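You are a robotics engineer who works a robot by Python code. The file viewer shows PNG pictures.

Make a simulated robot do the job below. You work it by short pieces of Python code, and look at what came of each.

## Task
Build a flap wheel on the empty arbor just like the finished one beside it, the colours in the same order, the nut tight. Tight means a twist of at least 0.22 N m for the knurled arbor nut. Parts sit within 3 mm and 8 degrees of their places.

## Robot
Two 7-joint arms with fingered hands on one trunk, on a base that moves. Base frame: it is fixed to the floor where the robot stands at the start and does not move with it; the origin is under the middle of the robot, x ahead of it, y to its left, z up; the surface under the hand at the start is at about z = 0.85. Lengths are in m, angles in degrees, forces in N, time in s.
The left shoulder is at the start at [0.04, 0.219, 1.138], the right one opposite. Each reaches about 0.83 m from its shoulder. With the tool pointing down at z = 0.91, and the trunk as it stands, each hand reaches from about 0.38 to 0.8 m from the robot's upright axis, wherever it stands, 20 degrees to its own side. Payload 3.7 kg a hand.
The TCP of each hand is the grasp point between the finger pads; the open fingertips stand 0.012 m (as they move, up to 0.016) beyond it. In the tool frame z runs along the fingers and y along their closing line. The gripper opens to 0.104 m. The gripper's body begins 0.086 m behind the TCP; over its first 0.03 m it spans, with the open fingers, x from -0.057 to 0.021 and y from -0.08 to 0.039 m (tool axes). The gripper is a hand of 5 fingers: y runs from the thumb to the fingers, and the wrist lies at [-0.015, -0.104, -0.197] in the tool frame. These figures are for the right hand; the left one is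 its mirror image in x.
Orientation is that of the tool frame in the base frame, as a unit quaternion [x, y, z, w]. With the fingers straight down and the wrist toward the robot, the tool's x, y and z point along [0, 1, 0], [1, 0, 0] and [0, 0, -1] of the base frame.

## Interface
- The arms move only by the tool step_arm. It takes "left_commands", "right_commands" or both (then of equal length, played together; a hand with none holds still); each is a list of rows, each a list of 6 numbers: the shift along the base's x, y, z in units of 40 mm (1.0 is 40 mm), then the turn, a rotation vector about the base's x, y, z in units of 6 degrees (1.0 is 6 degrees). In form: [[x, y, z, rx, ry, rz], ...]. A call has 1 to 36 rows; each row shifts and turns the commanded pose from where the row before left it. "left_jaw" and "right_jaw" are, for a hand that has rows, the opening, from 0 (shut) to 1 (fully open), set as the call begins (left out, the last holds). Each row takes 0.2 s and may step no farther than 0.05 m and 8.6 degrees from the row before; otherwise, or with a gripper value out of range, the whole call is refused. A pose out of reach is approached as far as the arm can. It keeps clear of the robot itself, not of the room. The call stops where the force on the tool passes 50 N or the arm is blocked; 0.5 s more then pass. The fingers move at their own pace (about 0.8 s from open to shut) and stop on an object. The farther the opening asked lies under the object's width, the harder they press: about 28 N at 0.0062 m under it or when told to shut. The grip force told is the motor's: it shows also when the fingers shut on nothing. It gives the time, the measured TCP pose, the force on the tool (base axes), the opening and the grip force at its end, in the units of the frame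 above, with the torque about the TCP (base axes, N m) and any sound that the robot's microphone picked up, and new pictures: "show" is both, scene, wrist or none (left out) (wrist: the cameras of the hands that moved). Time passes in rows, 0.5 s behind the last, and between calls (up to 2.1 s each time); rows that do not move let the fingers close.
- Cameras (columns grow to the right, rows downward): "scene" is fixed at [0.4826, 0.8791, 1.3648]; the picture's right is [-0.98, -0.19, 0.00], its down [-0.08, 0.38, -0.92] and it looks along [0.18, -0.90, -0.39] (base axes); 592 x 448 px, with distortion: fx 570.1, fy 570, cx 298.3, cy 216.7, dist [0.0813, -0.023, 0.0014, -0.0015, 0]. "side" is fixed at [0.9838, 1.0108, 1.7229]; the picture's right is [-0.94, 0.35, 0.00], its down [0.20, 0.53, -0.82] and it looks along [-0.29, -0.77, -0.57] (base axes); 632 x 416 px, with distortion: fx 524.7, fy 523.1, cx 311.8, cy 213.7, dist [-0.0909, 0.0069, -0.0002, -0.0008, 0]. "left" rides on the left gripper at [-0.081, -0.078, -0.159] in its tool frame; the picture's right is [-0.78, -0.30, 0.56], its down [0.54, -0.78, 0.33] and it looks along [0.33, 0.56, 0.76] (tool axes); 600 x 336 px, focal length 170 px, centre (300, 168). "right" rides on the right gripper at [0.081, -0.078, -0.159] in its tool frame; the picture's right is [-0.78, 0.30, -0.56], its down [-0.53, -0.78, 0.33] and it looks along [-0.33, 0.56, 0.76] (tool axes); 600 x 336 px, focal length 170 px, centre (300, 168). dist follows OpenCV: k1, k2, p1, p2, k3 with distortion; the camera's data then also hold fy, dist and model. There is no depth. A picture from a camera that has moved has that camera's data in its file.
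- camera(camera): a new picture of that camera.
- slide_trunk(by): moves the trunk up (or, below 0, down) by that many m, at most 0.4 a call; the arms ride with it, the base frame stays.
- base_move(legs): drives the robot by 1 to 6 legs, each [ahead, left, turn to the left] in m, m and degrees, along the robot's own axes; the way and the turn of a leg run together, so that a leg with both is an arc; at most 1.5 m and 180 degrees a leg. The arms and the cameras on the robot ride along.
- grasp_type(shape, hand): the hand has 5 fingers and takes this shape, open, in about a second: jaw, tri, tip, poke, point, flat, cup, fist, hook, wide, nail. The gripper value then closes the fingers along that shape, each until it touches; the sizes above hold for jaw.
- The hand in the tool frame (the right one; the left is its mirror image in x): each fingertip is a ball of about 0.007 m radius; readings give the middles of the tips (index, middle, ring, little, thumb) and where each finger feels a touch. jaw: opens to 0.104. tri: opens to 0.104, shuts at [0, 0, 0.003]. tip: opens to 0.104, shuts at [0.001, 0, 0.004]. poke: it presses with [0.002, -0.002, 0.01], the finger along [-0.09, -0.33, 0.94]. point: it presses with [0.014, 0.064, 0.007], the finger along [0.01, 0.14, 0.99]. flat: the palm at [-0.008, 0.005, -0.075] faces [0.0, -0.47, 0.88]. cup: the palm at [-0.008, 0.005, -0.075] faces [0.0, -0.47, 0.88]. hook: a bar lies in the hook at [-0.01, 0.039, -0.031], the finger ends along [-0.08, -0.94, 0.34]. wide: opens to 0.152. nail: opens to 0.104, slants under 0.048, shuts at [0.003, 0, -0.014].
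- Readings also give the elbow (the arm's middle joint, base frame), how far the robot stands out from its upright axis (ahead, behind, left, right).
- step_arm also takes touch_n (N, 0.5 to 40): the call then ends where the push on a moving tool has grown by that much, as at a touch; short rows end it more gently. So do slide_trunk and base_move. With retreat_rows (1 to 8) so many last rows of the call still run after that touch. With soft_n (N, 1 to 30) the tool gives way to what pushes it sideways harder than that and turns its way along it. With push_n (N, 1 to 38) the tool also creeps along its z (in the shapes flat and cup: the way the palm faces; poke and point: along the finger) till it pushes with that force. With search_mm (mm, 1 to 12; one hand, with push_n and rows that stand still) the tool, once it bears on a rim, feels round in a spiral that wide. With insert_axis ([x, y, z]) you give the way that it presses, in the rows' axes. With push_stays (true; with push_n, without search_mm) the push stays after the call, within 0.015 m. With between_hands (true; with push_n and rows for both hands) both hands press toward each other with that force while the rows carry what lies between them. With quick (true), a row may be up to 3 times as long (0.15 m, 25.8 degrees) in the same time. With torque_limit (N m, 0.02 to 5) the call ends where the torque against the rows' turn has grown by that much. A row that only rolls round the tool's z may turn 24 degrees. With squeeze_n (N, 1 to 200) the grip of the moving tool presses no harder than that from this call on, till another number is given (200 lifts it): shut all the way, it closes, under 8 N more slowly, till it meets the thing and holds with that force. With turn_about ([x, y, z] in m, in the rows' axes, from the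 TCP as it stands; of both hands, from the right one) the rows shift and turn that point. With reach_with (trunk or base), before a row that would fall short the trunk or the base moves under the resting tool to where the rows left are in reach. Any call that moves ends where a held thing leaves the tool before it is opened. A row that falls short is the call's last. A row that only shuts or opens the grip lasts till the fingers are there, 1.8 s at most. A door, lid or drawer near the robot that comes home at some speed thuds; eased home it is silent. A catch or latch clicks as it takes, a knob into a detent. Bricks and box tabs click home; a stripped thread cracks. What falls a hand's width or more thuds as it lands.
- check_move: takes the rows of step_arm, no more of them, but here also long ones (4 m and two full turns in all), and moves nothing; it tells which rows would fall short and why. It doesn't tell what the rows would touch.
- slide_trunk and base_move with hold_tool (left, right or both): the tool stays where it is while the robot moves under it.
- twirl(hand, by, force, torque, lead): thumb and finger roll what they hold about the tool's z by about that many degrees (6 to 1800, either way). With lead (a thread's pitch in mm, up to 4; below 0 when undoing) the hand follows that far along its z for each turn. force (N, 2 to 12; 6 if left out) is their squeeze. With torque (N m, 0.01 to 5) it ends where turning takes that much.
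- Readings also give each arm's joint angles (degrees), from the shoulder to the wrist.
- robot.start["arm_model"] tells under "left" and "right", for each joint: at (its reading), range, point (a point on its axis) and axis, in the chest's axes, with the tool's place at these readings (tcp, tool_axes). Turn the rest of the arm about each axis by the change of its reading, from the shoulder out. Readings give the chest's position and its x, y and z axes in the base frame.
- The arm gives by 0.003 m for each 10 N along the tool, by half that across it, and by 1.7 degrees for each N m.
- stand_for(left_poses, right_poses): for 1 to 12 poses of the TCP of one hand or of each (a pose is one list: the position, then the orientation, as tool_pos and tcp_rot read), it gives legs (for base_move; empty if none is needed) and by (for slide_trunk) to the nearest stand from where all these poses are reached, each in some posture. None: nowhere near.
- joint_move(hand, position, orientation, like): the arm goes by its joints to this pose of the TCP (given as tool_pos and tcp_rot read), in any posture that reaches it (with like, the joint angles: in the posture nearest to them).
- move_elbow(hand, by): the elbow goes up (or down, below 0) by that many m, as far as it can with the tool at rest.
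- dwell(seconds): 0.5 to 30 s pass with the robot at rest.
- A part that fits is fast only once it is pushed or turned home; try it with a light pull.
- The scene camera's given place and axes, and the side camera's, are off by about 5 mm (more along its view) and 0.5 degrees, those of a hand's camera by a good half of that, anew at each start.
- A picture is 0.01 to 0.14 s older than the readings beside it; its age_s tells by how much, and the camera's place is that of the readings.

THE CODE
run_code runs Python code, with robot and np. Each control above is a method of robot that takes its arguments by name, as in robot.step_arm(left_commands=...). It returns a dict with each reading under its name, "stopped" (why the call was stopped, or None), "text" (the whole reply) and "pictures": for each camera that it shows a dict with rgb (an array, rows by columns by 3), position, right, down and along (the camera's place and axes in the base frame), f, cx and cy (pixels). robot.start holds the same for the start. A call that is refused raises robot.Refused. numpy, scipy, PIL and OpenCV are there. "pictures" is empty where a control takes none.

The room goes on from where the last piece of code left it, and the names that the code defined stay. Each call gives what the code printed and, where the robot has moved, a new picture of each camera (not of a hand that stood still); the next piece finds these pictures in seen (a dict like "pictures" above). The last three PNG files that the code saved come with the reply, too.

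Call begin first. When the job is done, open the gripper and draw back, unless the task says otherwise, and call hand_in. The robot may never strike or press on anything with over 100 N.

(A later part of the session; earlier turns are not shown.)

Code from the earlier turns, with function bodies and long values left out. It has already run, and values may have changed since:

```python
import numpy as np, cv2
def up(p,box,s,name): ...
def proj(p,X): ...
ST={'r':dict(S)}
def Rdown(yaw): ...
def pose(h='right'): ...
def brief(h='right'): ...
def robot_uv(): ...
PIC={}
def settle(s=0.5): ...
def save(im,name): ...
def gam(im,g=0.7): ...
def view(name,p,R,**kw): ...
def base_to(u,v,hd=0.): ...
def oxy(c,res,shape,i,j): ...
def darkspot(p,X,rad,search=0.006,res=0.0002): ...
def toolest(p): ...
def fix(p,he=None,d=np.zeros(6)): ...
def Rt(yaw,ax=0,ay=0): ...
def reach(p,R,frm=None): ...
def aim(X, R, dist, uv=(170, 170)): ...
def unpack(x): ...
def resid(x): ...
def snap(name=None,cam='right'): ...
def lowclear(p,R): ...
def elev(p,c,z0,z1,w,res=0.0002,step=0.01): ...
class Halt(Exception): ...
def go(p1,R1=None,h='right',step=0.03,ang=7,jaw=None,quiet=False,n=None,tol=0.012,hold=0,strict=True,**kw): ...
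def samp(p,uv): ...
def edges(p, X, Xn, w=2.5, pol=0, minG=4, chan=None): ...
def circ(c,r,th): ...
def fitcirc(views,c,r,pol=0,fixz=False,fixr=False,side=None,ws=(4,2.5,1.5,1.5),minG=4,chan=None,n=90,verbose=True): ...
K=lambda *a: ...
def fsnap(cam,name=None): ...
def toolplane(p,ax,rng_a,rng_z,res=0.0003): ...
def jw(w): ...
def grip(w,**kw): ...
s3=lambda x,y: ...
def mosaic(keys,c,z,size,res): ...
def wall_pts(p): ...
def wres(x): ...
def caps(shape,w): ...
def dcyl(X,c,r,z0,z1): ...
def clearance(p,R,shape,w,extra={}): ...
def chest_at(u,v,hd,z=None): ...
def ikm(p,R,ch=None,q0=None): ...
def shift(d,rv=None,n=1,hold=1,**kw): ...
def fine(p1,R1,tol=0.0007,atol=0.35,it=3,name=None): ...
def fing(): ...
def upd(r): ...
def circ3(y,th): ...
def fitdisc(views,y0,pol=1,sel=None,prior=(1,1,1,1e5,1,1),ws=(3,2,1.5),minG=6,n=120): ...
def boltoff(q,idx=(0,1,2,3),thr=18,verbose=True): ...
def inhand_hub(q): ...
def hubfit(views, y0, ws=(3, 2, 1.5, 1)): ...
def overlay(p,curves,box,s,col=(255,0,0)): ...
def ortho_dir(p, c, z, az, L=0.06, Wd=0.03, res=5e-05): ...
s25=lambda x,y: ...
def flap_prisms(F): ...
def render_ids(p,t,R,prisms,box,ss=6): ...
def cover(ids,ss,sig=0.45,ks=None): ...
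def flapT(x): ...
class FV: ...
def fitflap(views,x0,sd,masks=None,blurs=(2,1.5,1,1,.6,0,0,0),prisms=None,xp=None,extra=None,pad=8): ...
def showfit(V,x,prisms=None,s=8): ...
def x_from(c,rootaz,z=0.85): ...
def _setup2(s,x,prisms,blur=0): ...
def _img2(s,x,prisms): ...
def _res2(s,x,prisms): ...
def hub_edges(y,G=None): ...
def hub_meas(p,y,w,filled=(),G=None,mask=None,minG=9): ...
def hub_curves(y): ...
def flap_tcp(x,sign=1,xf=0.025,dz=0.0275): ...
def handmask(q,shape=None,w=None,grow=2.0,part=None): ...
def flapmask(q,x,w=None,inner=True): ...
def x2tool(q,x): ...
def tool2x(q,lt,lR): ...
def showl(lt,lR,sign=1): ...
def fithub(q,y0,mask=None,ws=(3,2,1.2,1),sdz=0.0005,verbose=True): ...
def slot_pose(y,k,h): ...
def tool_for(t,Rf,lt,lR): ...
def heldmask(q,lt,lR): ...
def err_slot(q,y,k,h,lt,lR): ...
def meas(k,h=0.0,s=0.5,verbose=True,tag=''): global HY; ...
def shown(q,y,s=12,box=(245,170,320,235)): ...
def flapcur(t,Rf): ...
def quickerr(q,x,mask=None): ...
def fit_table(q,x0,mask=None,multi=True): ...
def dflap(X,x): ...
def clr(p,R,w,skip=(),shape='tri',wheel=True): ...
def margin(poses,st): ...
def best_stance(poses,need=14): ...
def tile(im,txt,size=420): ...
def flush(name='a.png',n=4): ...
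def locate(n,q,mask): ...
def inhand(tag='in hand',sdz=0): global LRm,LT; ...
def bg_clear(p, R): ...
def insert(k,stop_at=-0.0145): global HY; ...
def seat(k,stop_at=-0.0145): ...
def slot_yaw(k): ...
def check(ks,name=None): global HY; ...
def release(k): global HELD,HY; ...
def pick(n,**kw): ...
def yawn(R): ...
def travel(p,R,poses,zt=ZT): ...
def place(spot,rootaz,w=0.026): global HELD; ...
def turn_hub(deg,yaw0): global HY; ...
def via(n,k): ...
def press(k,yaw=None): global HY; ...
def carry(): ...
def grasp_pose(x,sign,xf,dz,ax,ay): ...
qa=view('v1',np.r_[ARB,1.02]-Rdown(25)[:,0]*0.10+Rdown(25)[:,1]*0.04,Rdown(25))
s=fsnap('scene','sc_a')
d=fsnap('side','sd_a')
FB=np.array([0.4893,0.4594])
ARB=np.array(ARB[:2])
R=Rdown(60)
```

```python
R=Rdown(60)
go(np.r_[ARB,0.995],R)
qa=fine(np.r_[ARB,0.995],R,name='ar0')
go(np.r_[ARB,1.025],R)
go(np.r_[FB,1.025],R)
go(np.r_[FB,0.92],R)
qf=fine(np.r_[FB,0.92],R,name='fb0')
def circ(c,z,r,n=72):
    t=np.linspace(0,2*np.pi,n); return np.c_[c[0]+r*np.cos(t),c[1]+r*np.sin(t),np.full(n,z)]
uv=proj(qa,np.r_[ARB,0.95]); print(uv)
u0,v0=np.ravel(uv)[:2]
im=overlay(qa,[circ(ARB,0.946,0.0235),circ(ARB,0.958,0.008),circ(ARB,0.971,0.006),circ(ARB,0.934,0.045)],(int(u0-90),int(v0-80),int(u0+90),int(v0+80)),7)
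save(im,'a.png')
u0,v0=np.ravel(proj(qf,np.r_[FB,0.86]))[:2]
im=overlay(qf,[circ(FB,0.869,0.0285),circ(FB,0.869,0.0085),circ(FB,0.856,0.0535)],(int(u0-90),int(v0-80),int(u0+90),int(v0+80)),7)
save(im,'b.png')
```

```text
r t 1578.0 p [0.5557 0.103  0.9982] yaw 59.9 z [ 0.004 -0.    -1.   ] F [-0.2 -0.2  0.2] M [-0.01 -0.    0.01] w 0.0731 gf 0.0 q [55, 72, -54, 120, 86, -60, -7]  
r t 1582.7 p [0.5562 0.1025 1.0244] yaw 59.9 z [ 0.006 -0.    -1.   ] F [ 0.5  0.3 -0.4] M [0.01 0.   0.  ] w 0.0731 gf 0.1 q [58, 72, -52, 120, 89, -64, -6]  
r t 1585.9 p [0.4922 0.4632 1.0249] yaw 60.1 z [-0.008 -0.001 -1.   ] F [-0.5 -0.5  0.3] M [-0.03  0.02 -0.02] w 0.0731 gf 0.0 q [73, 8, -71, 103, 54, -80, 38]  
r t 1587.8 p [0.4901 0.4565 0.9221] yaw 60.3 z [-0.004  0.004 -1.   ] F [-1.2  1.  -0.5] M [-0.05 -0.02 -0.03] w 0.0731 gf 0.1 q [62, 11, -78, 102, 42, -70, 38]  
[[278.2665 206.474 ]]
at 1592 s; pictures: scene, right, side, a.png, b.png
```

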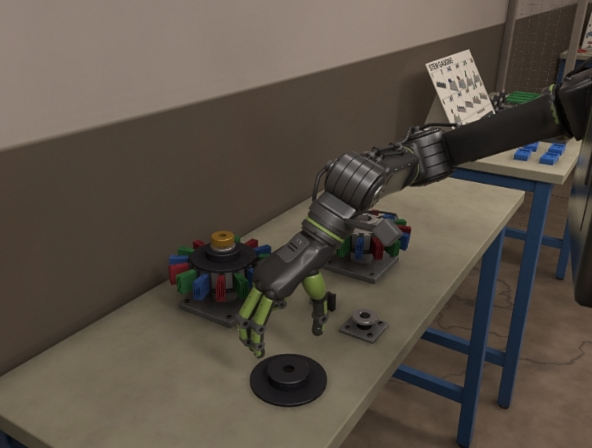

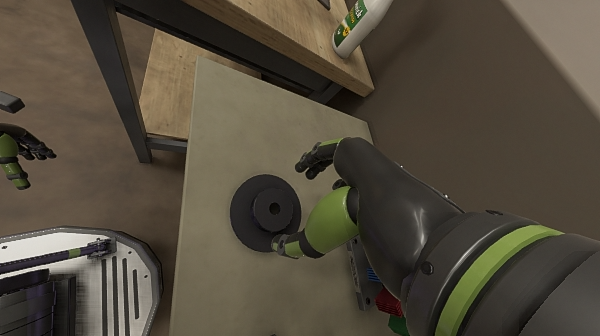

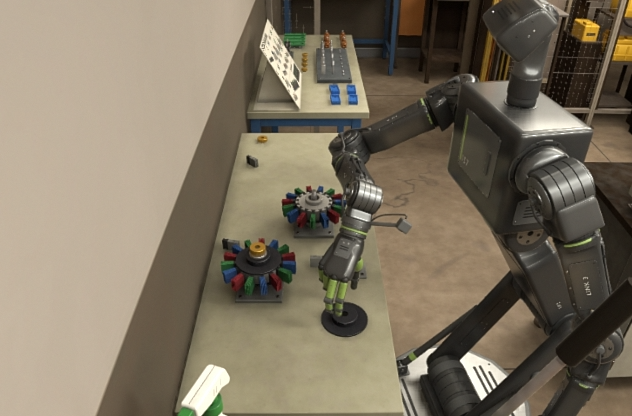

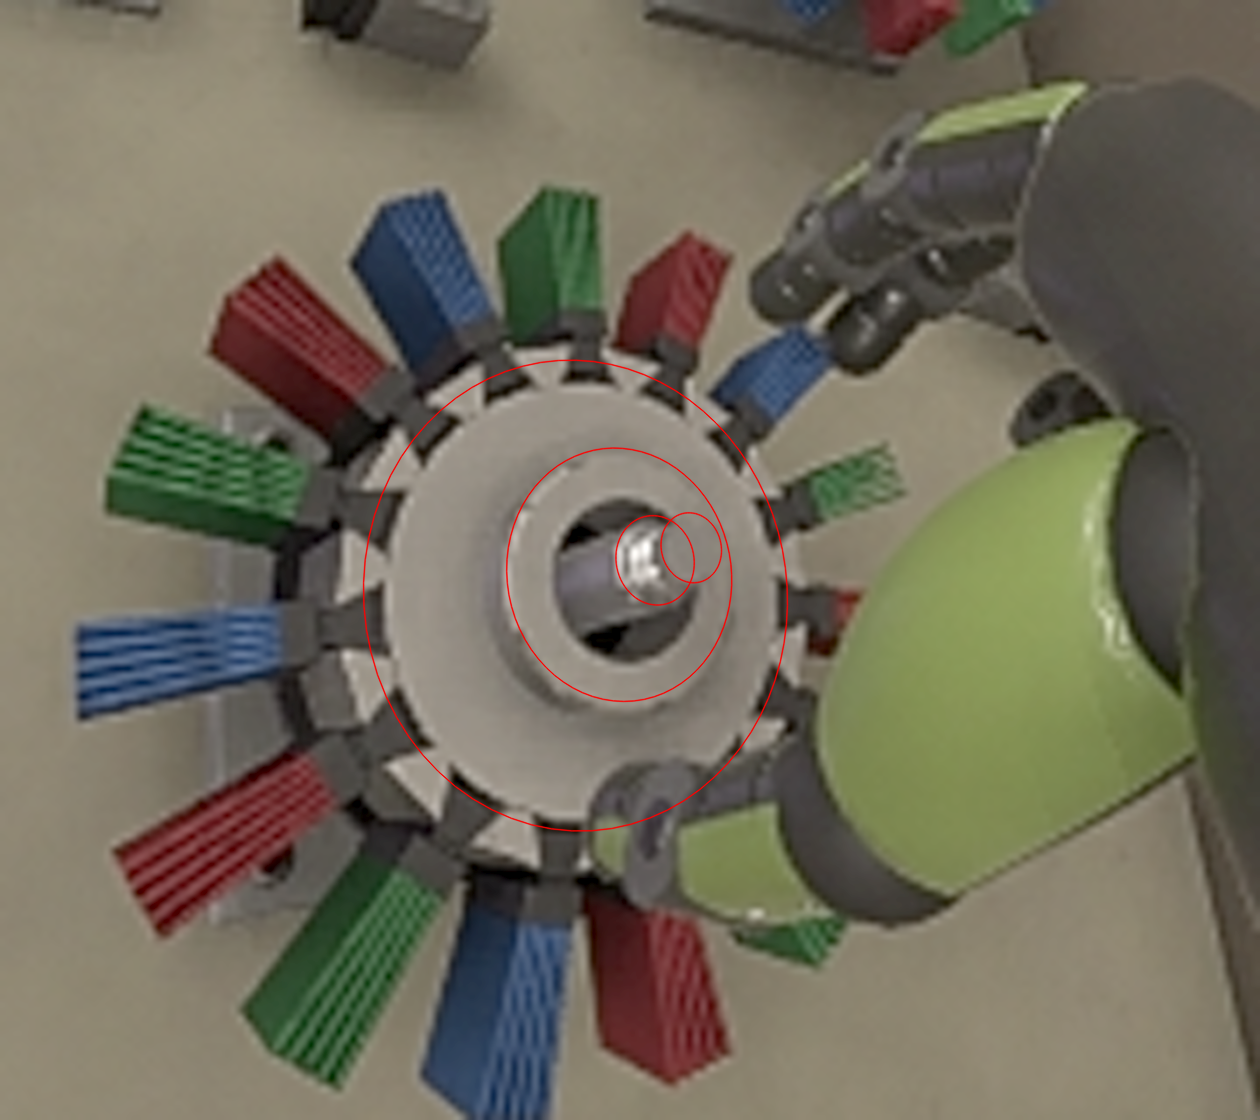

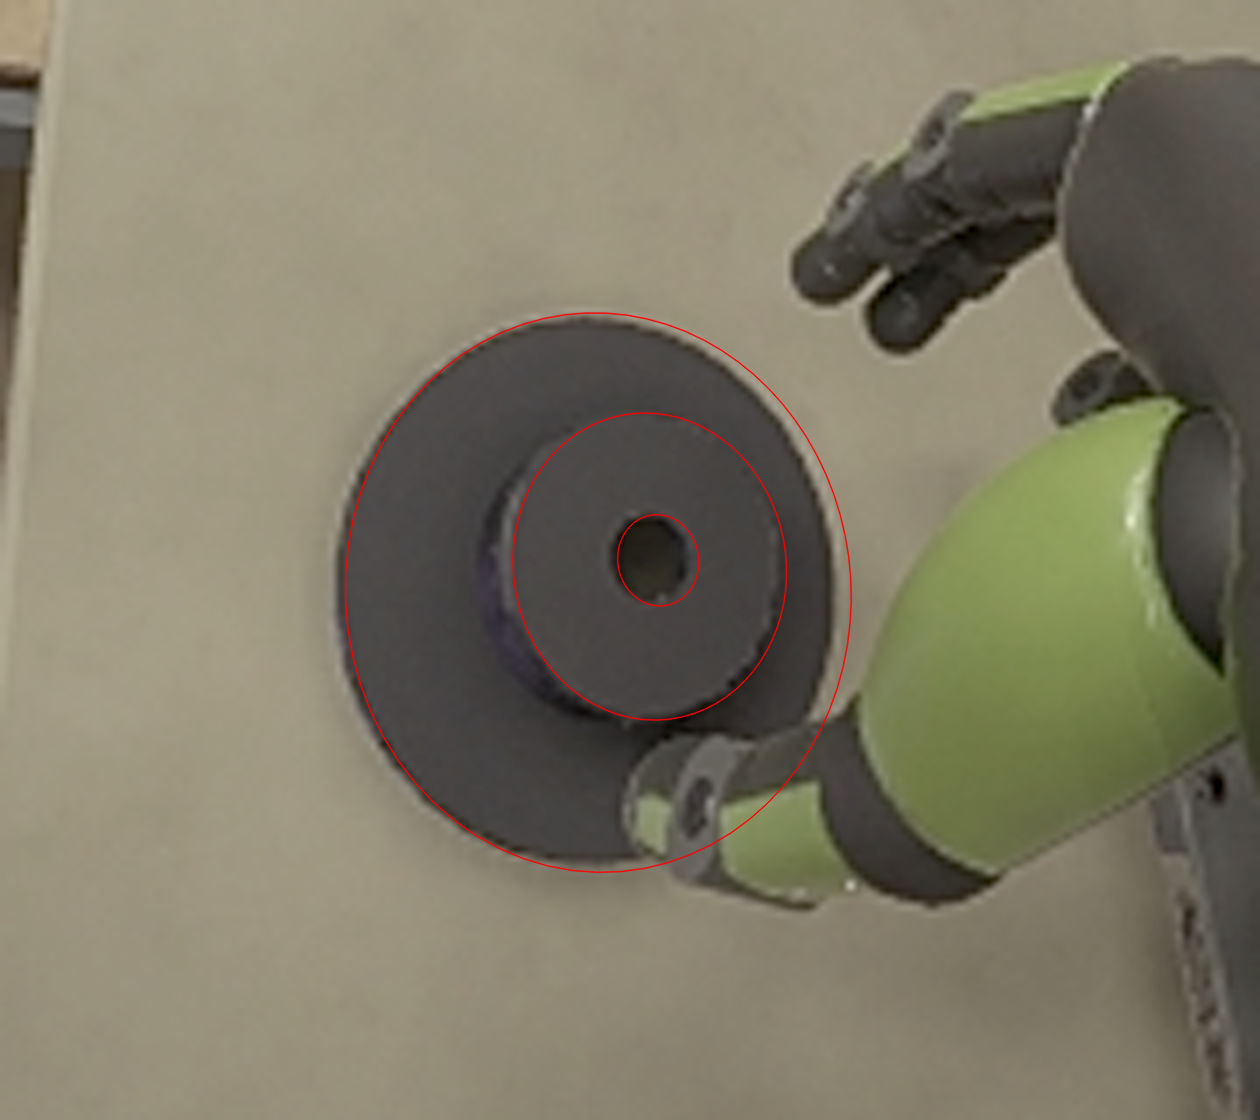

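```python
print(boltoff(qa,idx=(0,1,2,3)))
q2=view('fb1',np.r_[FB+np.array([0.035,-0.03]),0.92],Rdown(60))
q3=view('fb2',np.r_[FB+np.array([0.0,-0.03]),0.92],Rdown(100))
V=[PIC['fb0'],PIC['fb1'],PIC['fb2']]
for nm,z,r,pol in [('plate',0.855,0.0525,0),('bore',0.869,0.0085,0)]:
    try:
        print(nm,fitcirc(V,np.r_[FB,z],r,pol=pol))
    except Exception as e: print(nm,e)
for q in V:
    u0,v0=np.ravel(proj(q,np.r_[FB,0.86]))[:2]
    tile(overlay(q,[circ(FB,0.869,0.0285),circ(FB,0.869,0.0085),circ(FB,0.856,0.0535)],(int(u0-60),int(v0-60),int(u0+60),int(v0+60)),5),'',size=560)
flush('a.png',3)
```

```text
bolts [[0.5, 0.2, 0.0, 19.8], [1.2, -1.8, 1.0, 18.5]]
[[ 0.0005  0.0002  0.     19.7743]
 [ 0.0012 -0.0018  1.     18.5223]]
r t 1593.2 p [0.5227 0.4293 0.9212] yaw 59.8 z [-0.004 -0.004 -1.   ] F [-0.  -0.2  0.1] M [ 0.01  0.01 -0.02] w 0.0731 gf 0.0 q [64, 16, -78, 101, 46, -67, 33]  
r t 1595.4 p [0.489  0.4315 0.9195] yaw 99.8 z [ 0.004 -0.001 -1.   ] F [ 0.6  0.2 -0.1] M [-0.02 -0.02  0.  ] w 0.0731 gf 0.0 q [66, 16, -78, 93, 78, -60, -18]  
plate operands could not be broadcast together with shapes (90,) (72,) 
bore operands could not be broadcast together with shapes (90,) (72,)
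at 1595 s; pictures: scene, right, side, a.png
```

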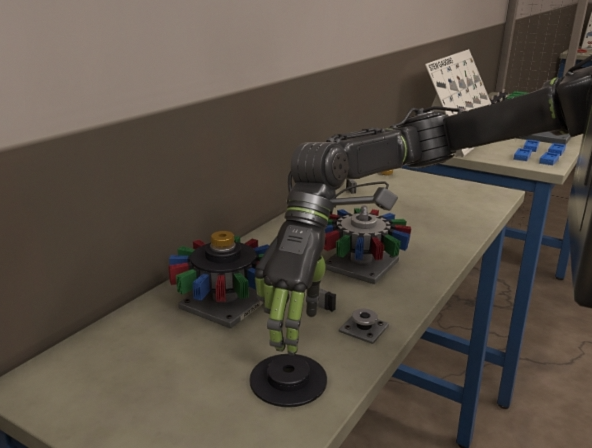

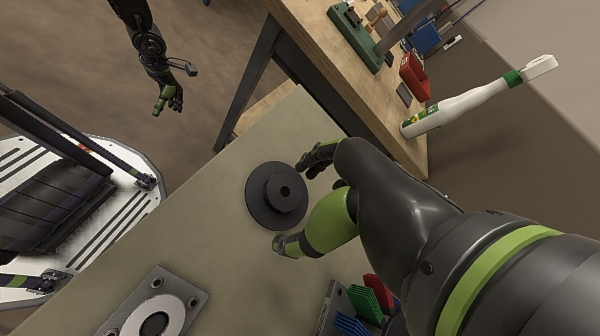

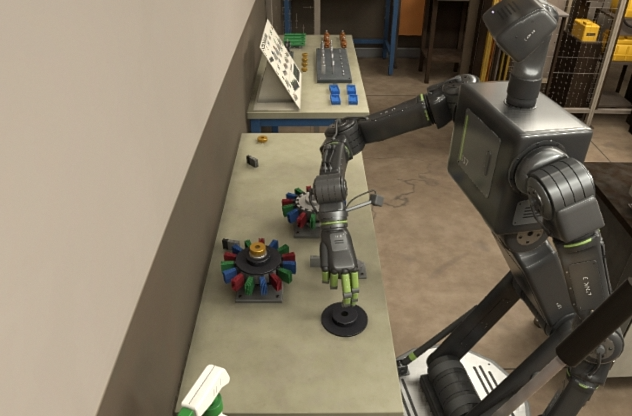

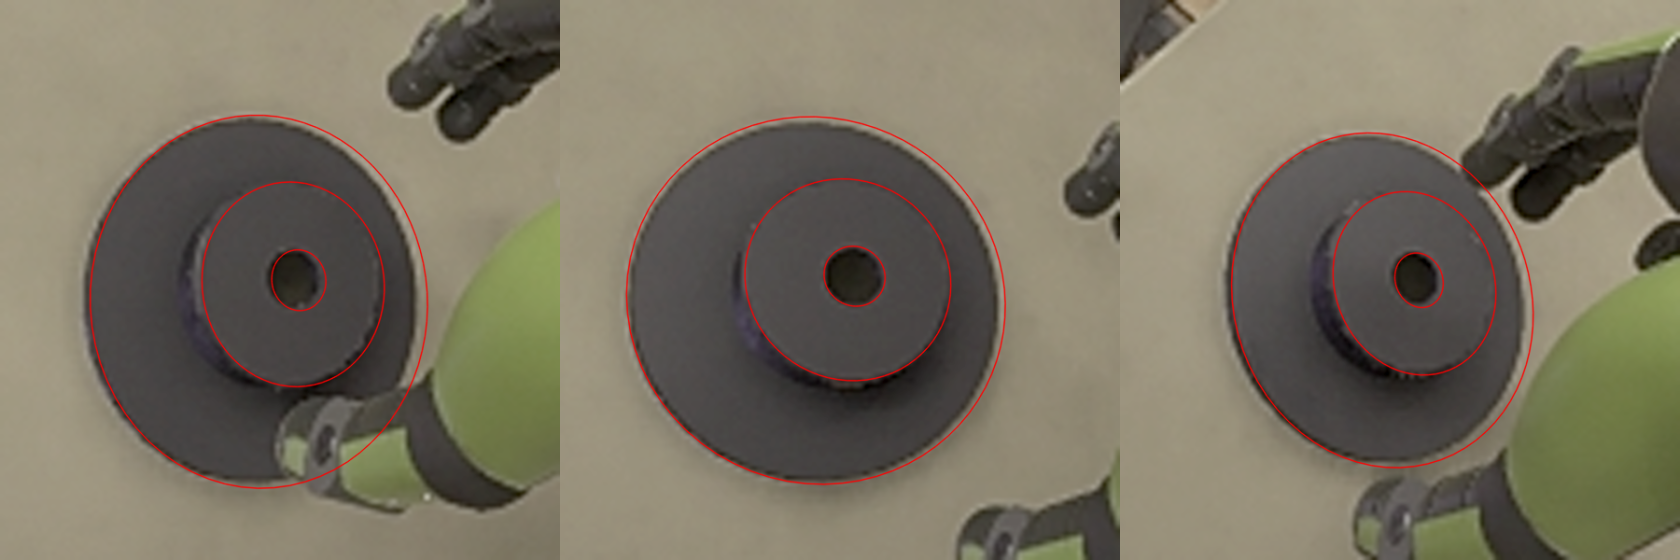

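```python
import dis,types
cz=circ
users=[n for n,f in list(globals().items()) if isinstance(f,types.FunctionType) and ('circ' in f.__code__.co_names or any(isinstance(c,types.CodeType) and 'circ' in c.co_names for c in f.__code__.co_consts))]
print(users)
ins=list(dis.get_instructions(fitcirc))
for i,x in enumerate(ins):
    if x.argval in('circ','linspace','arange'):
        print(' | '.join(str(y.argval) if y.argval is not None else y.opname for y in ins[i:i+22]))
```

```text
['fitcirc']
linspace | 0 | 2 | np | pi | 5 | n | False | ('endpoint',) | 4 | ('th', 'x') | copy | 0 | x00 | ws | GET_ITER | 1 | 762 | w | 0 | M | views
circ | ('x', 'x') | 3 | BINARY_SUBSCR | th | 3 | P | edges | p | np | stack | P | circ | ('x', 'x') | 3 | BINARY_SUBSCR | th | 0.001 | 0 | 3 | 2 | 1
circ | ('x', 'x') | 3 | BINARY_SUBSCR | th | 0.001 | 0 | 3 | 2 | 1 | 2 | circ | ('x', 'x') | 3 | BINARY_SUBSCR | 1.02 | 5 | th | 3 | ('w', 'pol') | ('minG', 'chan') | 7
circ | ('x', 'x') | 3 | BINARY_SUBSCR | 1.02 | 5 | th | 3 | ('w', 'pol') | ('minG', 'chan') | 7 | 4 | m | nn | ok | g | side | TO_BOOL | 620 | p | position | BINARY_SUBSCR
at 1595 s; pictures: none, as the robot has not moved
```

```python
def circ(c,r,th):
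    th=np.asarray(th); return np.c_[c[0]+r*np.cos(th),c[1]+r*np.sin(th),np.full(len(th),c[2])]
for nm,z,r,pol in [('plate',0.854,0.0525,0),('bore',0.869,0.0085,0)]:
    print(nm,fitcirc(V,np.r_[FB,z],r,pol=pol))
    for q in V: print('   ',fitcirc([q],np.r_[FB,z],r,pol=pol,fixz=True,verbose=False))
```

```text
circle [0.4889 0.4602 0.8509 0.0534] n [78, 74, 80] mad 0.19
plate [0.4889 0.4602 0.8509 0.0534]
    [0.4873 0.4599 0.854  0.0526]
    [0.4888 0.4591 0.854  0.0526]
    [0.4876 0.4587 0.854  0.0528]
circle [0.4886 0.4601 0.867  0.0081] n [82, 66, 88] mad 0.11
bore [0.4886 0.4601 0.867  0.0081]
    [0.4874 0.4598 0.869  0.008 ]
    [0.4889 0.4592 0.869  0.008 ]
    [0.4878 0.459  0.869  0.008 ]
at 1595 s; pictures: none, as the robot has not moved
```

```python
FB=np.array([0.4883,0.4596]); R=Rdown(60)
grip(0.070,squeeze_n=22)
go(np.r_[FB,0.92],R)
go(np.r_[FB,0.888],R)
q=fine(np.r_[FB,0.886],R,name='fb3')
print(fitcirc([q],np.r_[FB,0.868],0.008,fixz=True,verbose=False), q['tp'])
r=shift([0,0,-0.022],n=11,hold=0,touch_n=3)
print(ST['r'].get('stopped')); brief(); fing()
```

```text
r t 1597.6 p [0.4899 0.4573 0.9186] yaw 60.1 z [-0.002  0.002 -1.   ] F [0.2 0.2 1.5] M [-0.04 -0.03  0.  ] w 0.0687 gf 0.2 q [63, 11, -80, 102, 42, -69, 39]  
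r t 1598.3 p [0.4896 0.4605 0.8876] yaw 60.3 z [-0.002  0.002 -1.   ] F [-0.1 -0.7  0.3] M [ 0.02 -0.02  0.  ] w 0.0687 gf 0.1 q [60, 11, -81, 99, 39, -66, 38]  
[0.4897 0.4593 0.868  0.0082] [0.4891 0.4587 0.8859]
stopped in row 11 (right hand): the force on the tool changed by as much as was asked; the commanded pose now lies on the row's line, as far along as the tool got
r t 1604.9 p [0.4874 0.459  0.8682] yaw 60.4 z [-0.002  0.004 -1.   ] F [-0.3  1.3  1.8] M [ 0.07 -0.06  0.  ] w 0.0687 gf 0.1 q [58, 11, -83, 98, 37, -64, 38] STOP stopped in row 11 (right hand): the force on the tool changed by as much as was asked; the commanded pose now lies on the row's line, as far along as the tool got
 tips [[0.009, 0.0419, 0.004], [-0.0077, 0.0417, 0.004], [-0.0252, -0.0069, -0.0548], [-0.0357, -0.0083, -0.062], [-0.0004, -0.0432, 0.0028]] touch [None, [-0.0116, 0.042, 0.0125], None, None, None]
at 1605 s; pictures: scene, right, side
```

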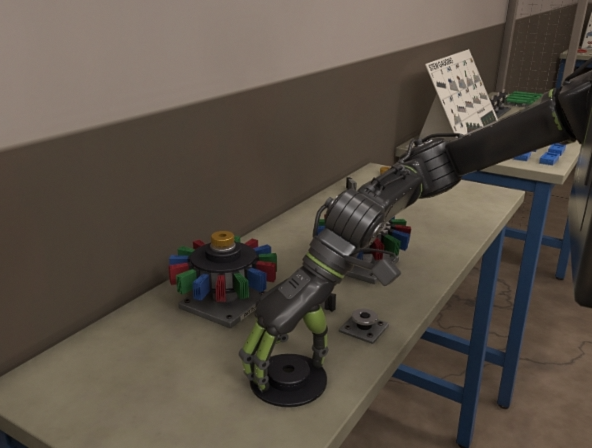

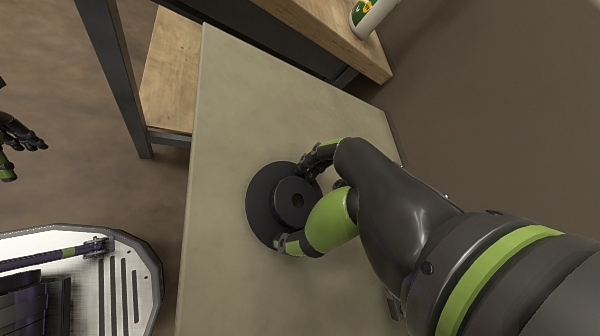

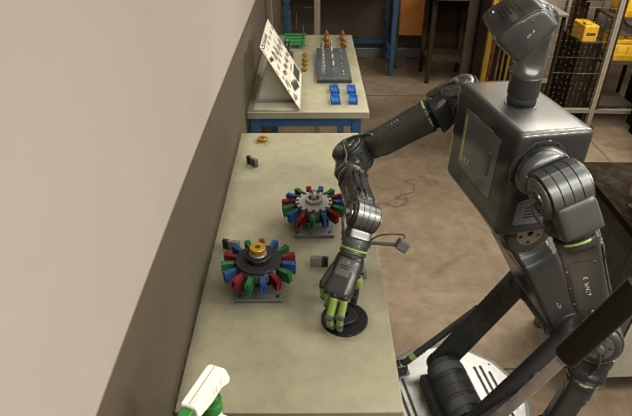

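```python
shift([0.0008,0.0,0.0007],n=1,hold=1); brief()
q=snap('fb4'); print(fitcirc([q],np.r_[FB,0.868],0.008,fixz=True,verbose=False), q['tp'])
grip(0.0,squeeze_n=22); settle(0.6); brief(); fing()
q=snap('fb5'); print(fitcirc([q],np.r_[FB,0.868],0.008,fixz=True,verbose=False), q['tp'])
up(q,(220,130,380,270),8,'a.png')
```

```text
r t 1605.7 p [0.4883 0.4596 0.8671] yaw 60.4 z [-0.002  0.004 -1.   ] F [-1.4 -0.1  1.3] M [ 0.04 -0.06  0.05] w 0.0686 gf 0.1 q [58, 11, -83, 98, 37, -64, 38]  
[0.4887 0.4602 0.868  0.0081] [0.4883 0.4601 0.8671]
r t 1608.0 p [0.4887 0.4592 0.8666] yaw 60.3 z [-0.002  0.002 -1.   ] F [ 0.9 -0.2  1.2] M [ 0.    0.   -0.05] w 0.0467 gf 21.5 q [58, 11, -83, 97, 37, -64, 38]  
 tips [[0.0088, 0.0331, 0.0036], [-0.0091, 0.0319, 0.0044], [-0.0249, -0.0049, -0.065], [-0.0358, -0.006, -0.0697], [0.0, -0.032, 0.0032]] touch [[0.0082, 0.029, 0.0037], [-0.0067, 0.0291, 0.0041], None, None, [-0.0003, -0.0277, 0.0027]]
[0.4881 0.4597 0.868  0.0081] [0.4884 0.4592 0.8666]
at 1608 s; pictures: scene, right, side, a.png
```

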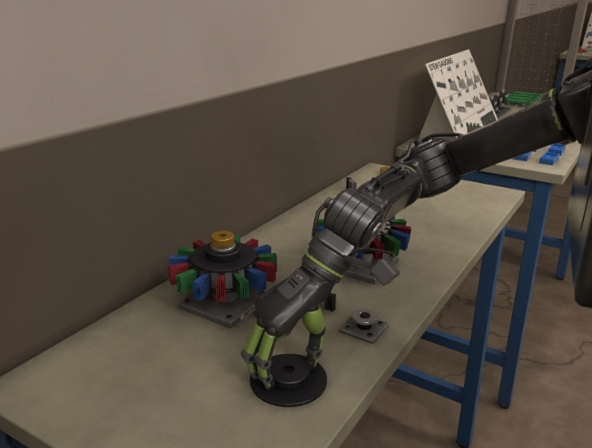

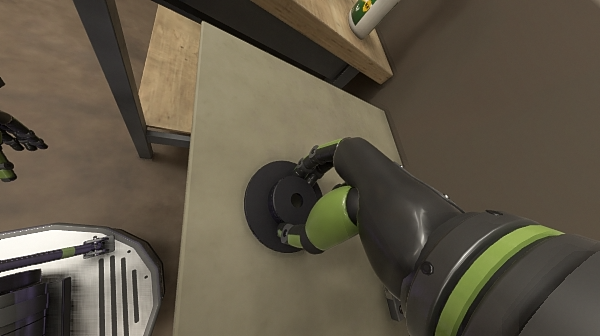

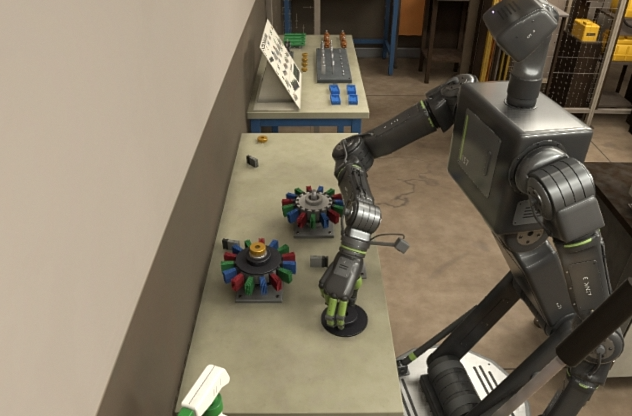

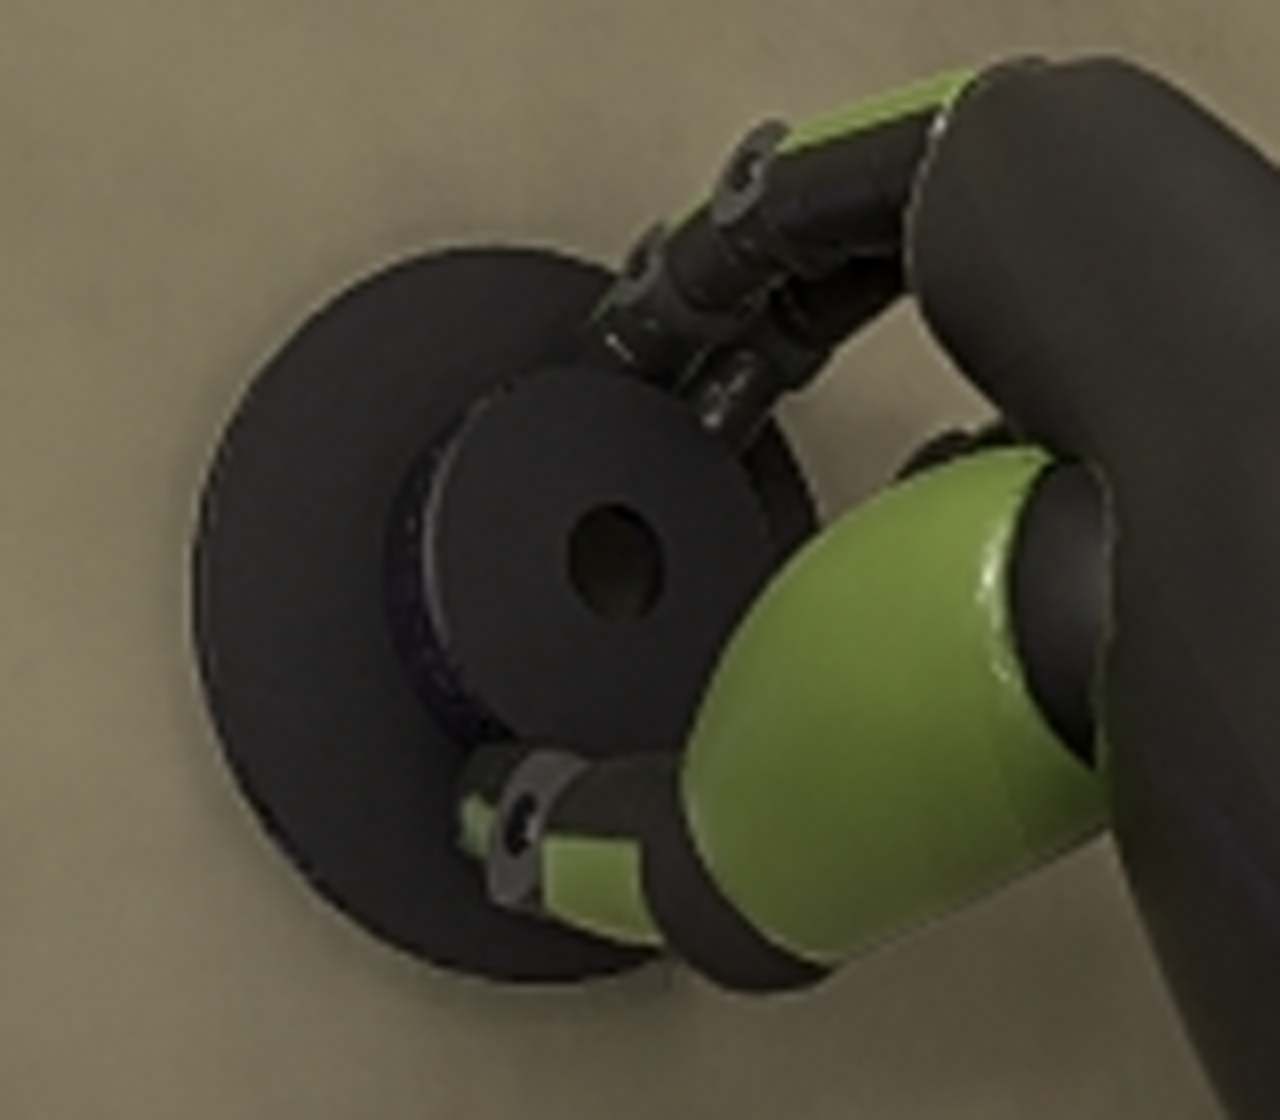

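```python
shift([0,0,0.008],n=6,hold=3); brief(); fing()
q=snap('fb6')
def inhand(q,y0,**kw):
    y=fitdisc([q],y0,**kw); return y
tp=q['tp']
print(tp)
y=fitdisc([q],[tp[0],tp[1],tp[2]-0.0145,0.0531,0,0]); print(y)
q5=PIC['fb5']; print(fitdisc([q5],[q5['tp'][0],q5['tp'][1],q5['tp'][2]-0.0145,0.0531,0,0]), q5['tp'])
up(q,(220,130,380,270),8,'a.png')
s=fsnap('scene'); up(s,(230,320,350,420),10,'b.png')
```

```text
r t 1609.8 p [0.4893 0.4571 0.8749] yaw 60.3 z [ 0.002  0.002 -1.   ] F [-0.9 -0.4 -4.4] M [ 0.   -0.01  0.  ] w 0.0463 gf 21.6 q [59, 11, -83, 98, 38, -64, 38]  
 tips [[0.0088, 0.0331, 0.0036], [-0.0091, 0.0319, 0.0044], [-0.0249, -0.0043, -0.0647], [-0.0364, -0.0052, -0.0711], [0.0005, -0.0327, 0.0026]] touch [[0.0078, 0.0283, 0.0038], [-0.0072, 0.0281, 0.0044], None, None, [0.0007, -0.0284, 0.0036]]
[0.4891 0.4573 0.8752]
disc [0.4892 0.458  0.8591 0.0531] tilt [ 0.68 -1.69] [78] mad 0.12
[ 0.4892  0.458   0.8591  0.0531  0.0119 -0.0296]
disc [0.4887 0.4599 0.8509 0.0531] tilt [ 0.52 -1.27] [81] mad 0.10
[ 0.4887  0.4599  0.8509  0.0531  0.009  -0.0222] [0.4884 0.4592 0.8666]
at 1610 s; pictures: scene, right, side, a.png, b.png
```

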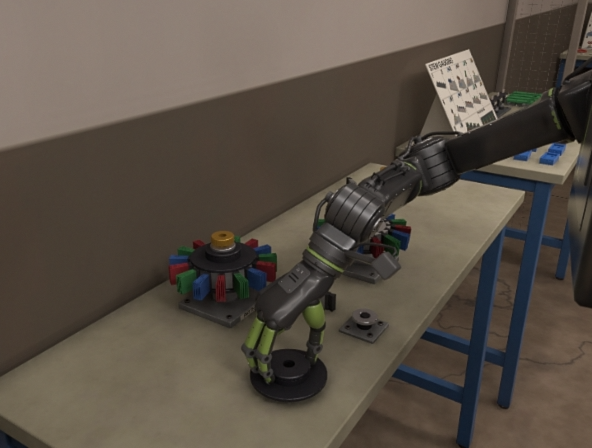

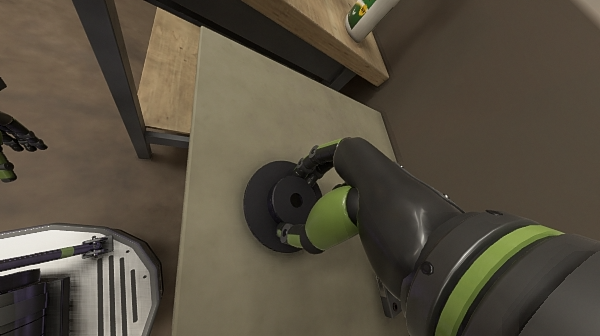

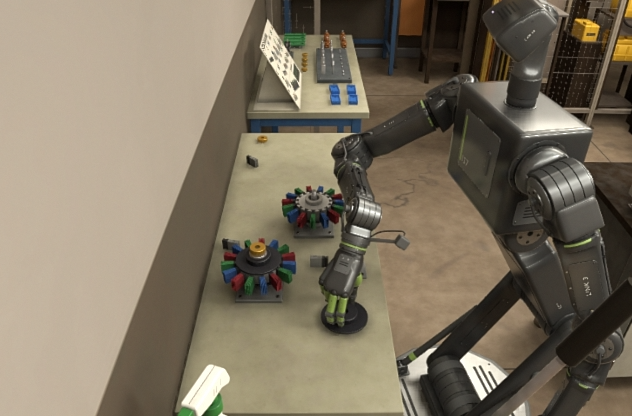

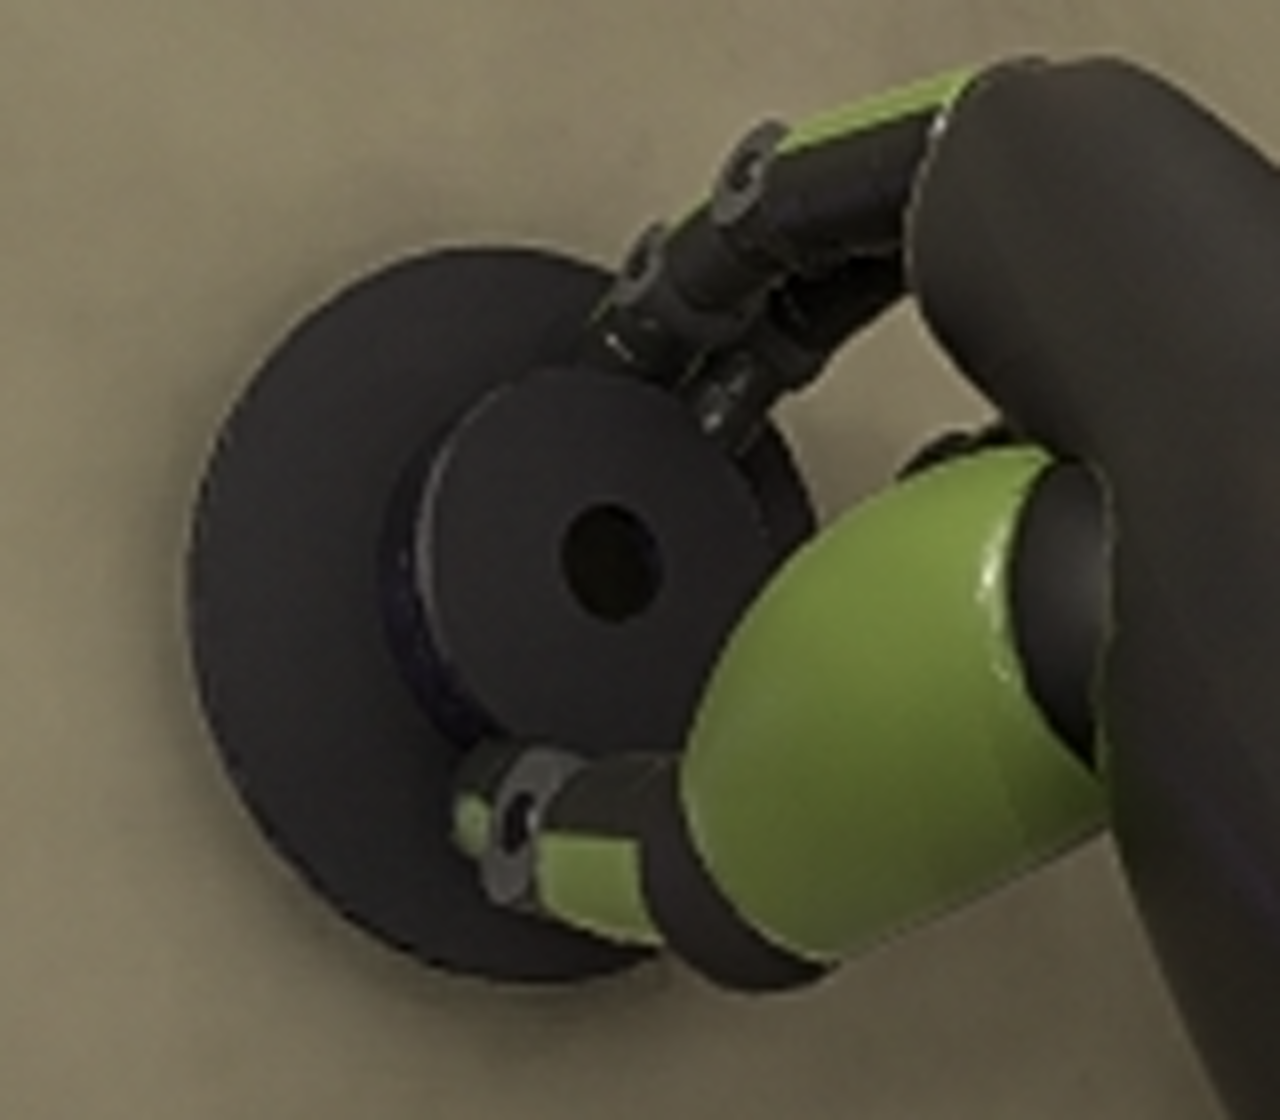

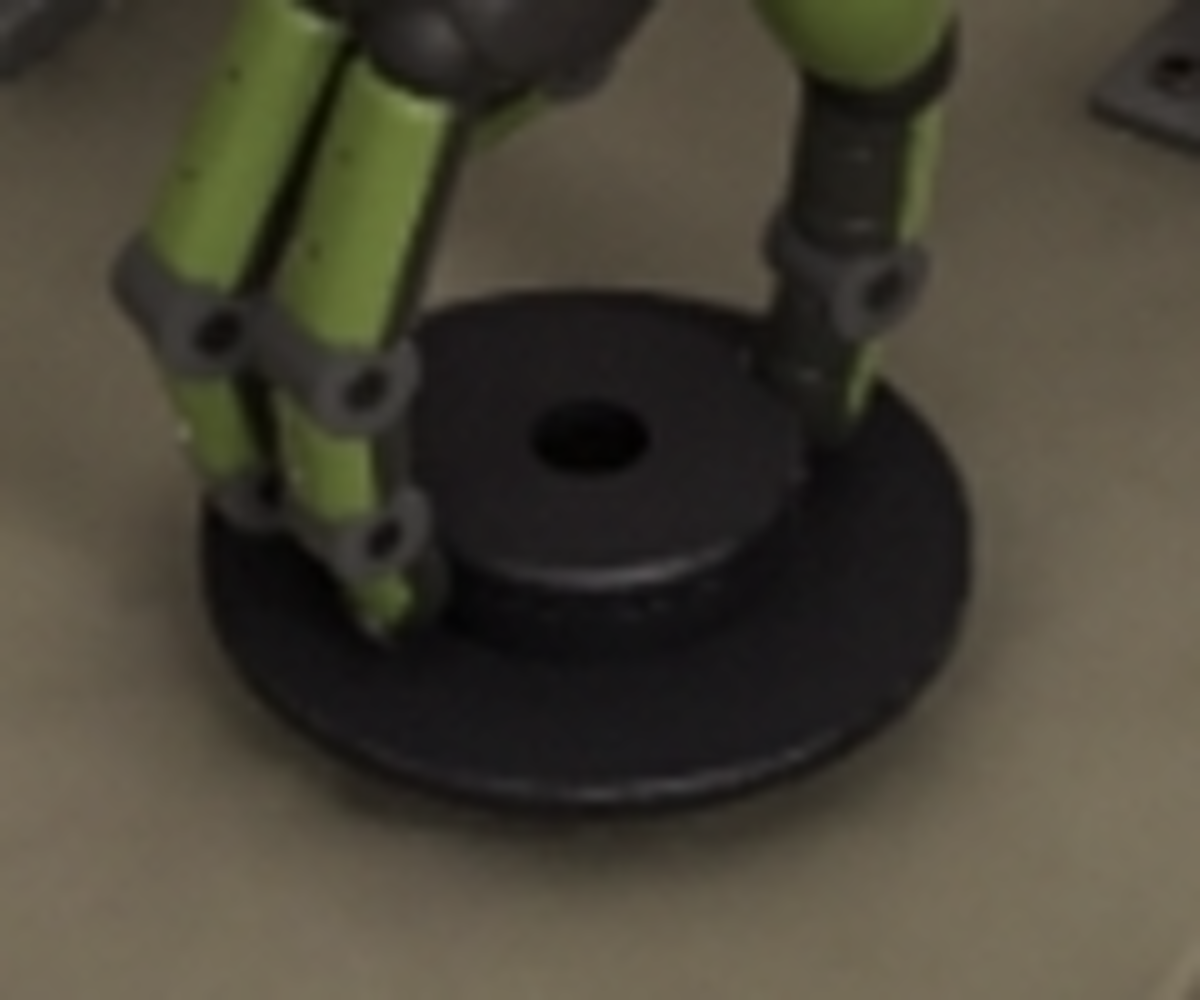

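```python
R=Rdown(60)
p,_=pose()
go(np.r_[p[:2],1.01],R,step=0.012)
fing()
go(np.r_[ARB,1.01],R,step=0.015)
q=fine(np.r_[ARB,1.0],R,name='fb7') if abs(pose()[0][2]-1.0)<0.014 else snap('fb7')
brief(); fing()
tp=q['tp']; print(tp)
print(boltoff(q))
print(fitcirc([q],np.r_[tp[:2],tp[2]+0.0012],0.008,fixz=True,verbose=False))
up(q,(190,120,380,290),7,'a.png')
s=fsnap('scene'); up(s,(300,160,430,290),9,'b.png')
```

```text
r t 1612.6 p [0.4903 0.4588 1.0095] yaw 60.3 z [ 0.002  0.002 -1.   ] F [-0.2 -0.2 -4.8] M [ 0.01 -0.01  0.  ] w 0.0461 gf 21.9 q [72, 9, -73, 105, 52, -79, 39]  
 tips [[0.0098, 0.0317, 0.0035], [-0.0091, 0.0319, 0.0044], [-0.0249, -0.0043, -0.0647], [-0.0364, -0.0052, -0.0711], [0.0005, -0.0323, 0.0028]] touch [[0.0077, 0.0283, 0.004], [-0.0066, 0.0283, 0.0031], None, None, [0.0001, -0.0288, 0.0024]]
r t 1618.7 p [0.5529 0.1044 1.0126] yaw 59.9 z [-0.002 -0.002 -1.   ] F [ 0.2  0.3 -3.7] M [-0.02 -0.01  0.  ] w 0.0458 gf 22.0 q [58, 73, -55, 121, 88, -62, -6]  
r t 1622.6 p [0.5562 0.103  0.9997] yaw 60.3 z [-0.004  0.    -1.   ] F [ 0.2  0.8 -4.4] M [-0.03  0.01  0.  ] w 0.0452 gf 21.9 q [57, 72, -56, 120, 87, -60, -7]  
 tips [[0.0091, 0.0332, 0.0038], [-0.0104, 0.032, 0.0037], [-0.0249, -0.0043, -0.0647], [-0.0364, -0.0052, -0.0711], [0.0011, -0.0318, 0.003]] touch [[0.0089, 0.0281, 0.0035], [-0.0057, 0.028, 0.0041], None, None, [0.0009, -0.027, 0.0029]]
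[0.5563 0.1032 0.9994]
bolts [[0.4, 0.7, 0.0, 19.1], [1.1, -0.8, 1.0, 19.7]]
[[ 0.0004  0.0007  0.     19.0655]
 [ 0.0011 -0.0008  1.     19.6947]]
[0.5538 0.1036 1.0006 0.0072]
at 1623 s; pictures: scene, right, side, a.png, b.png
```

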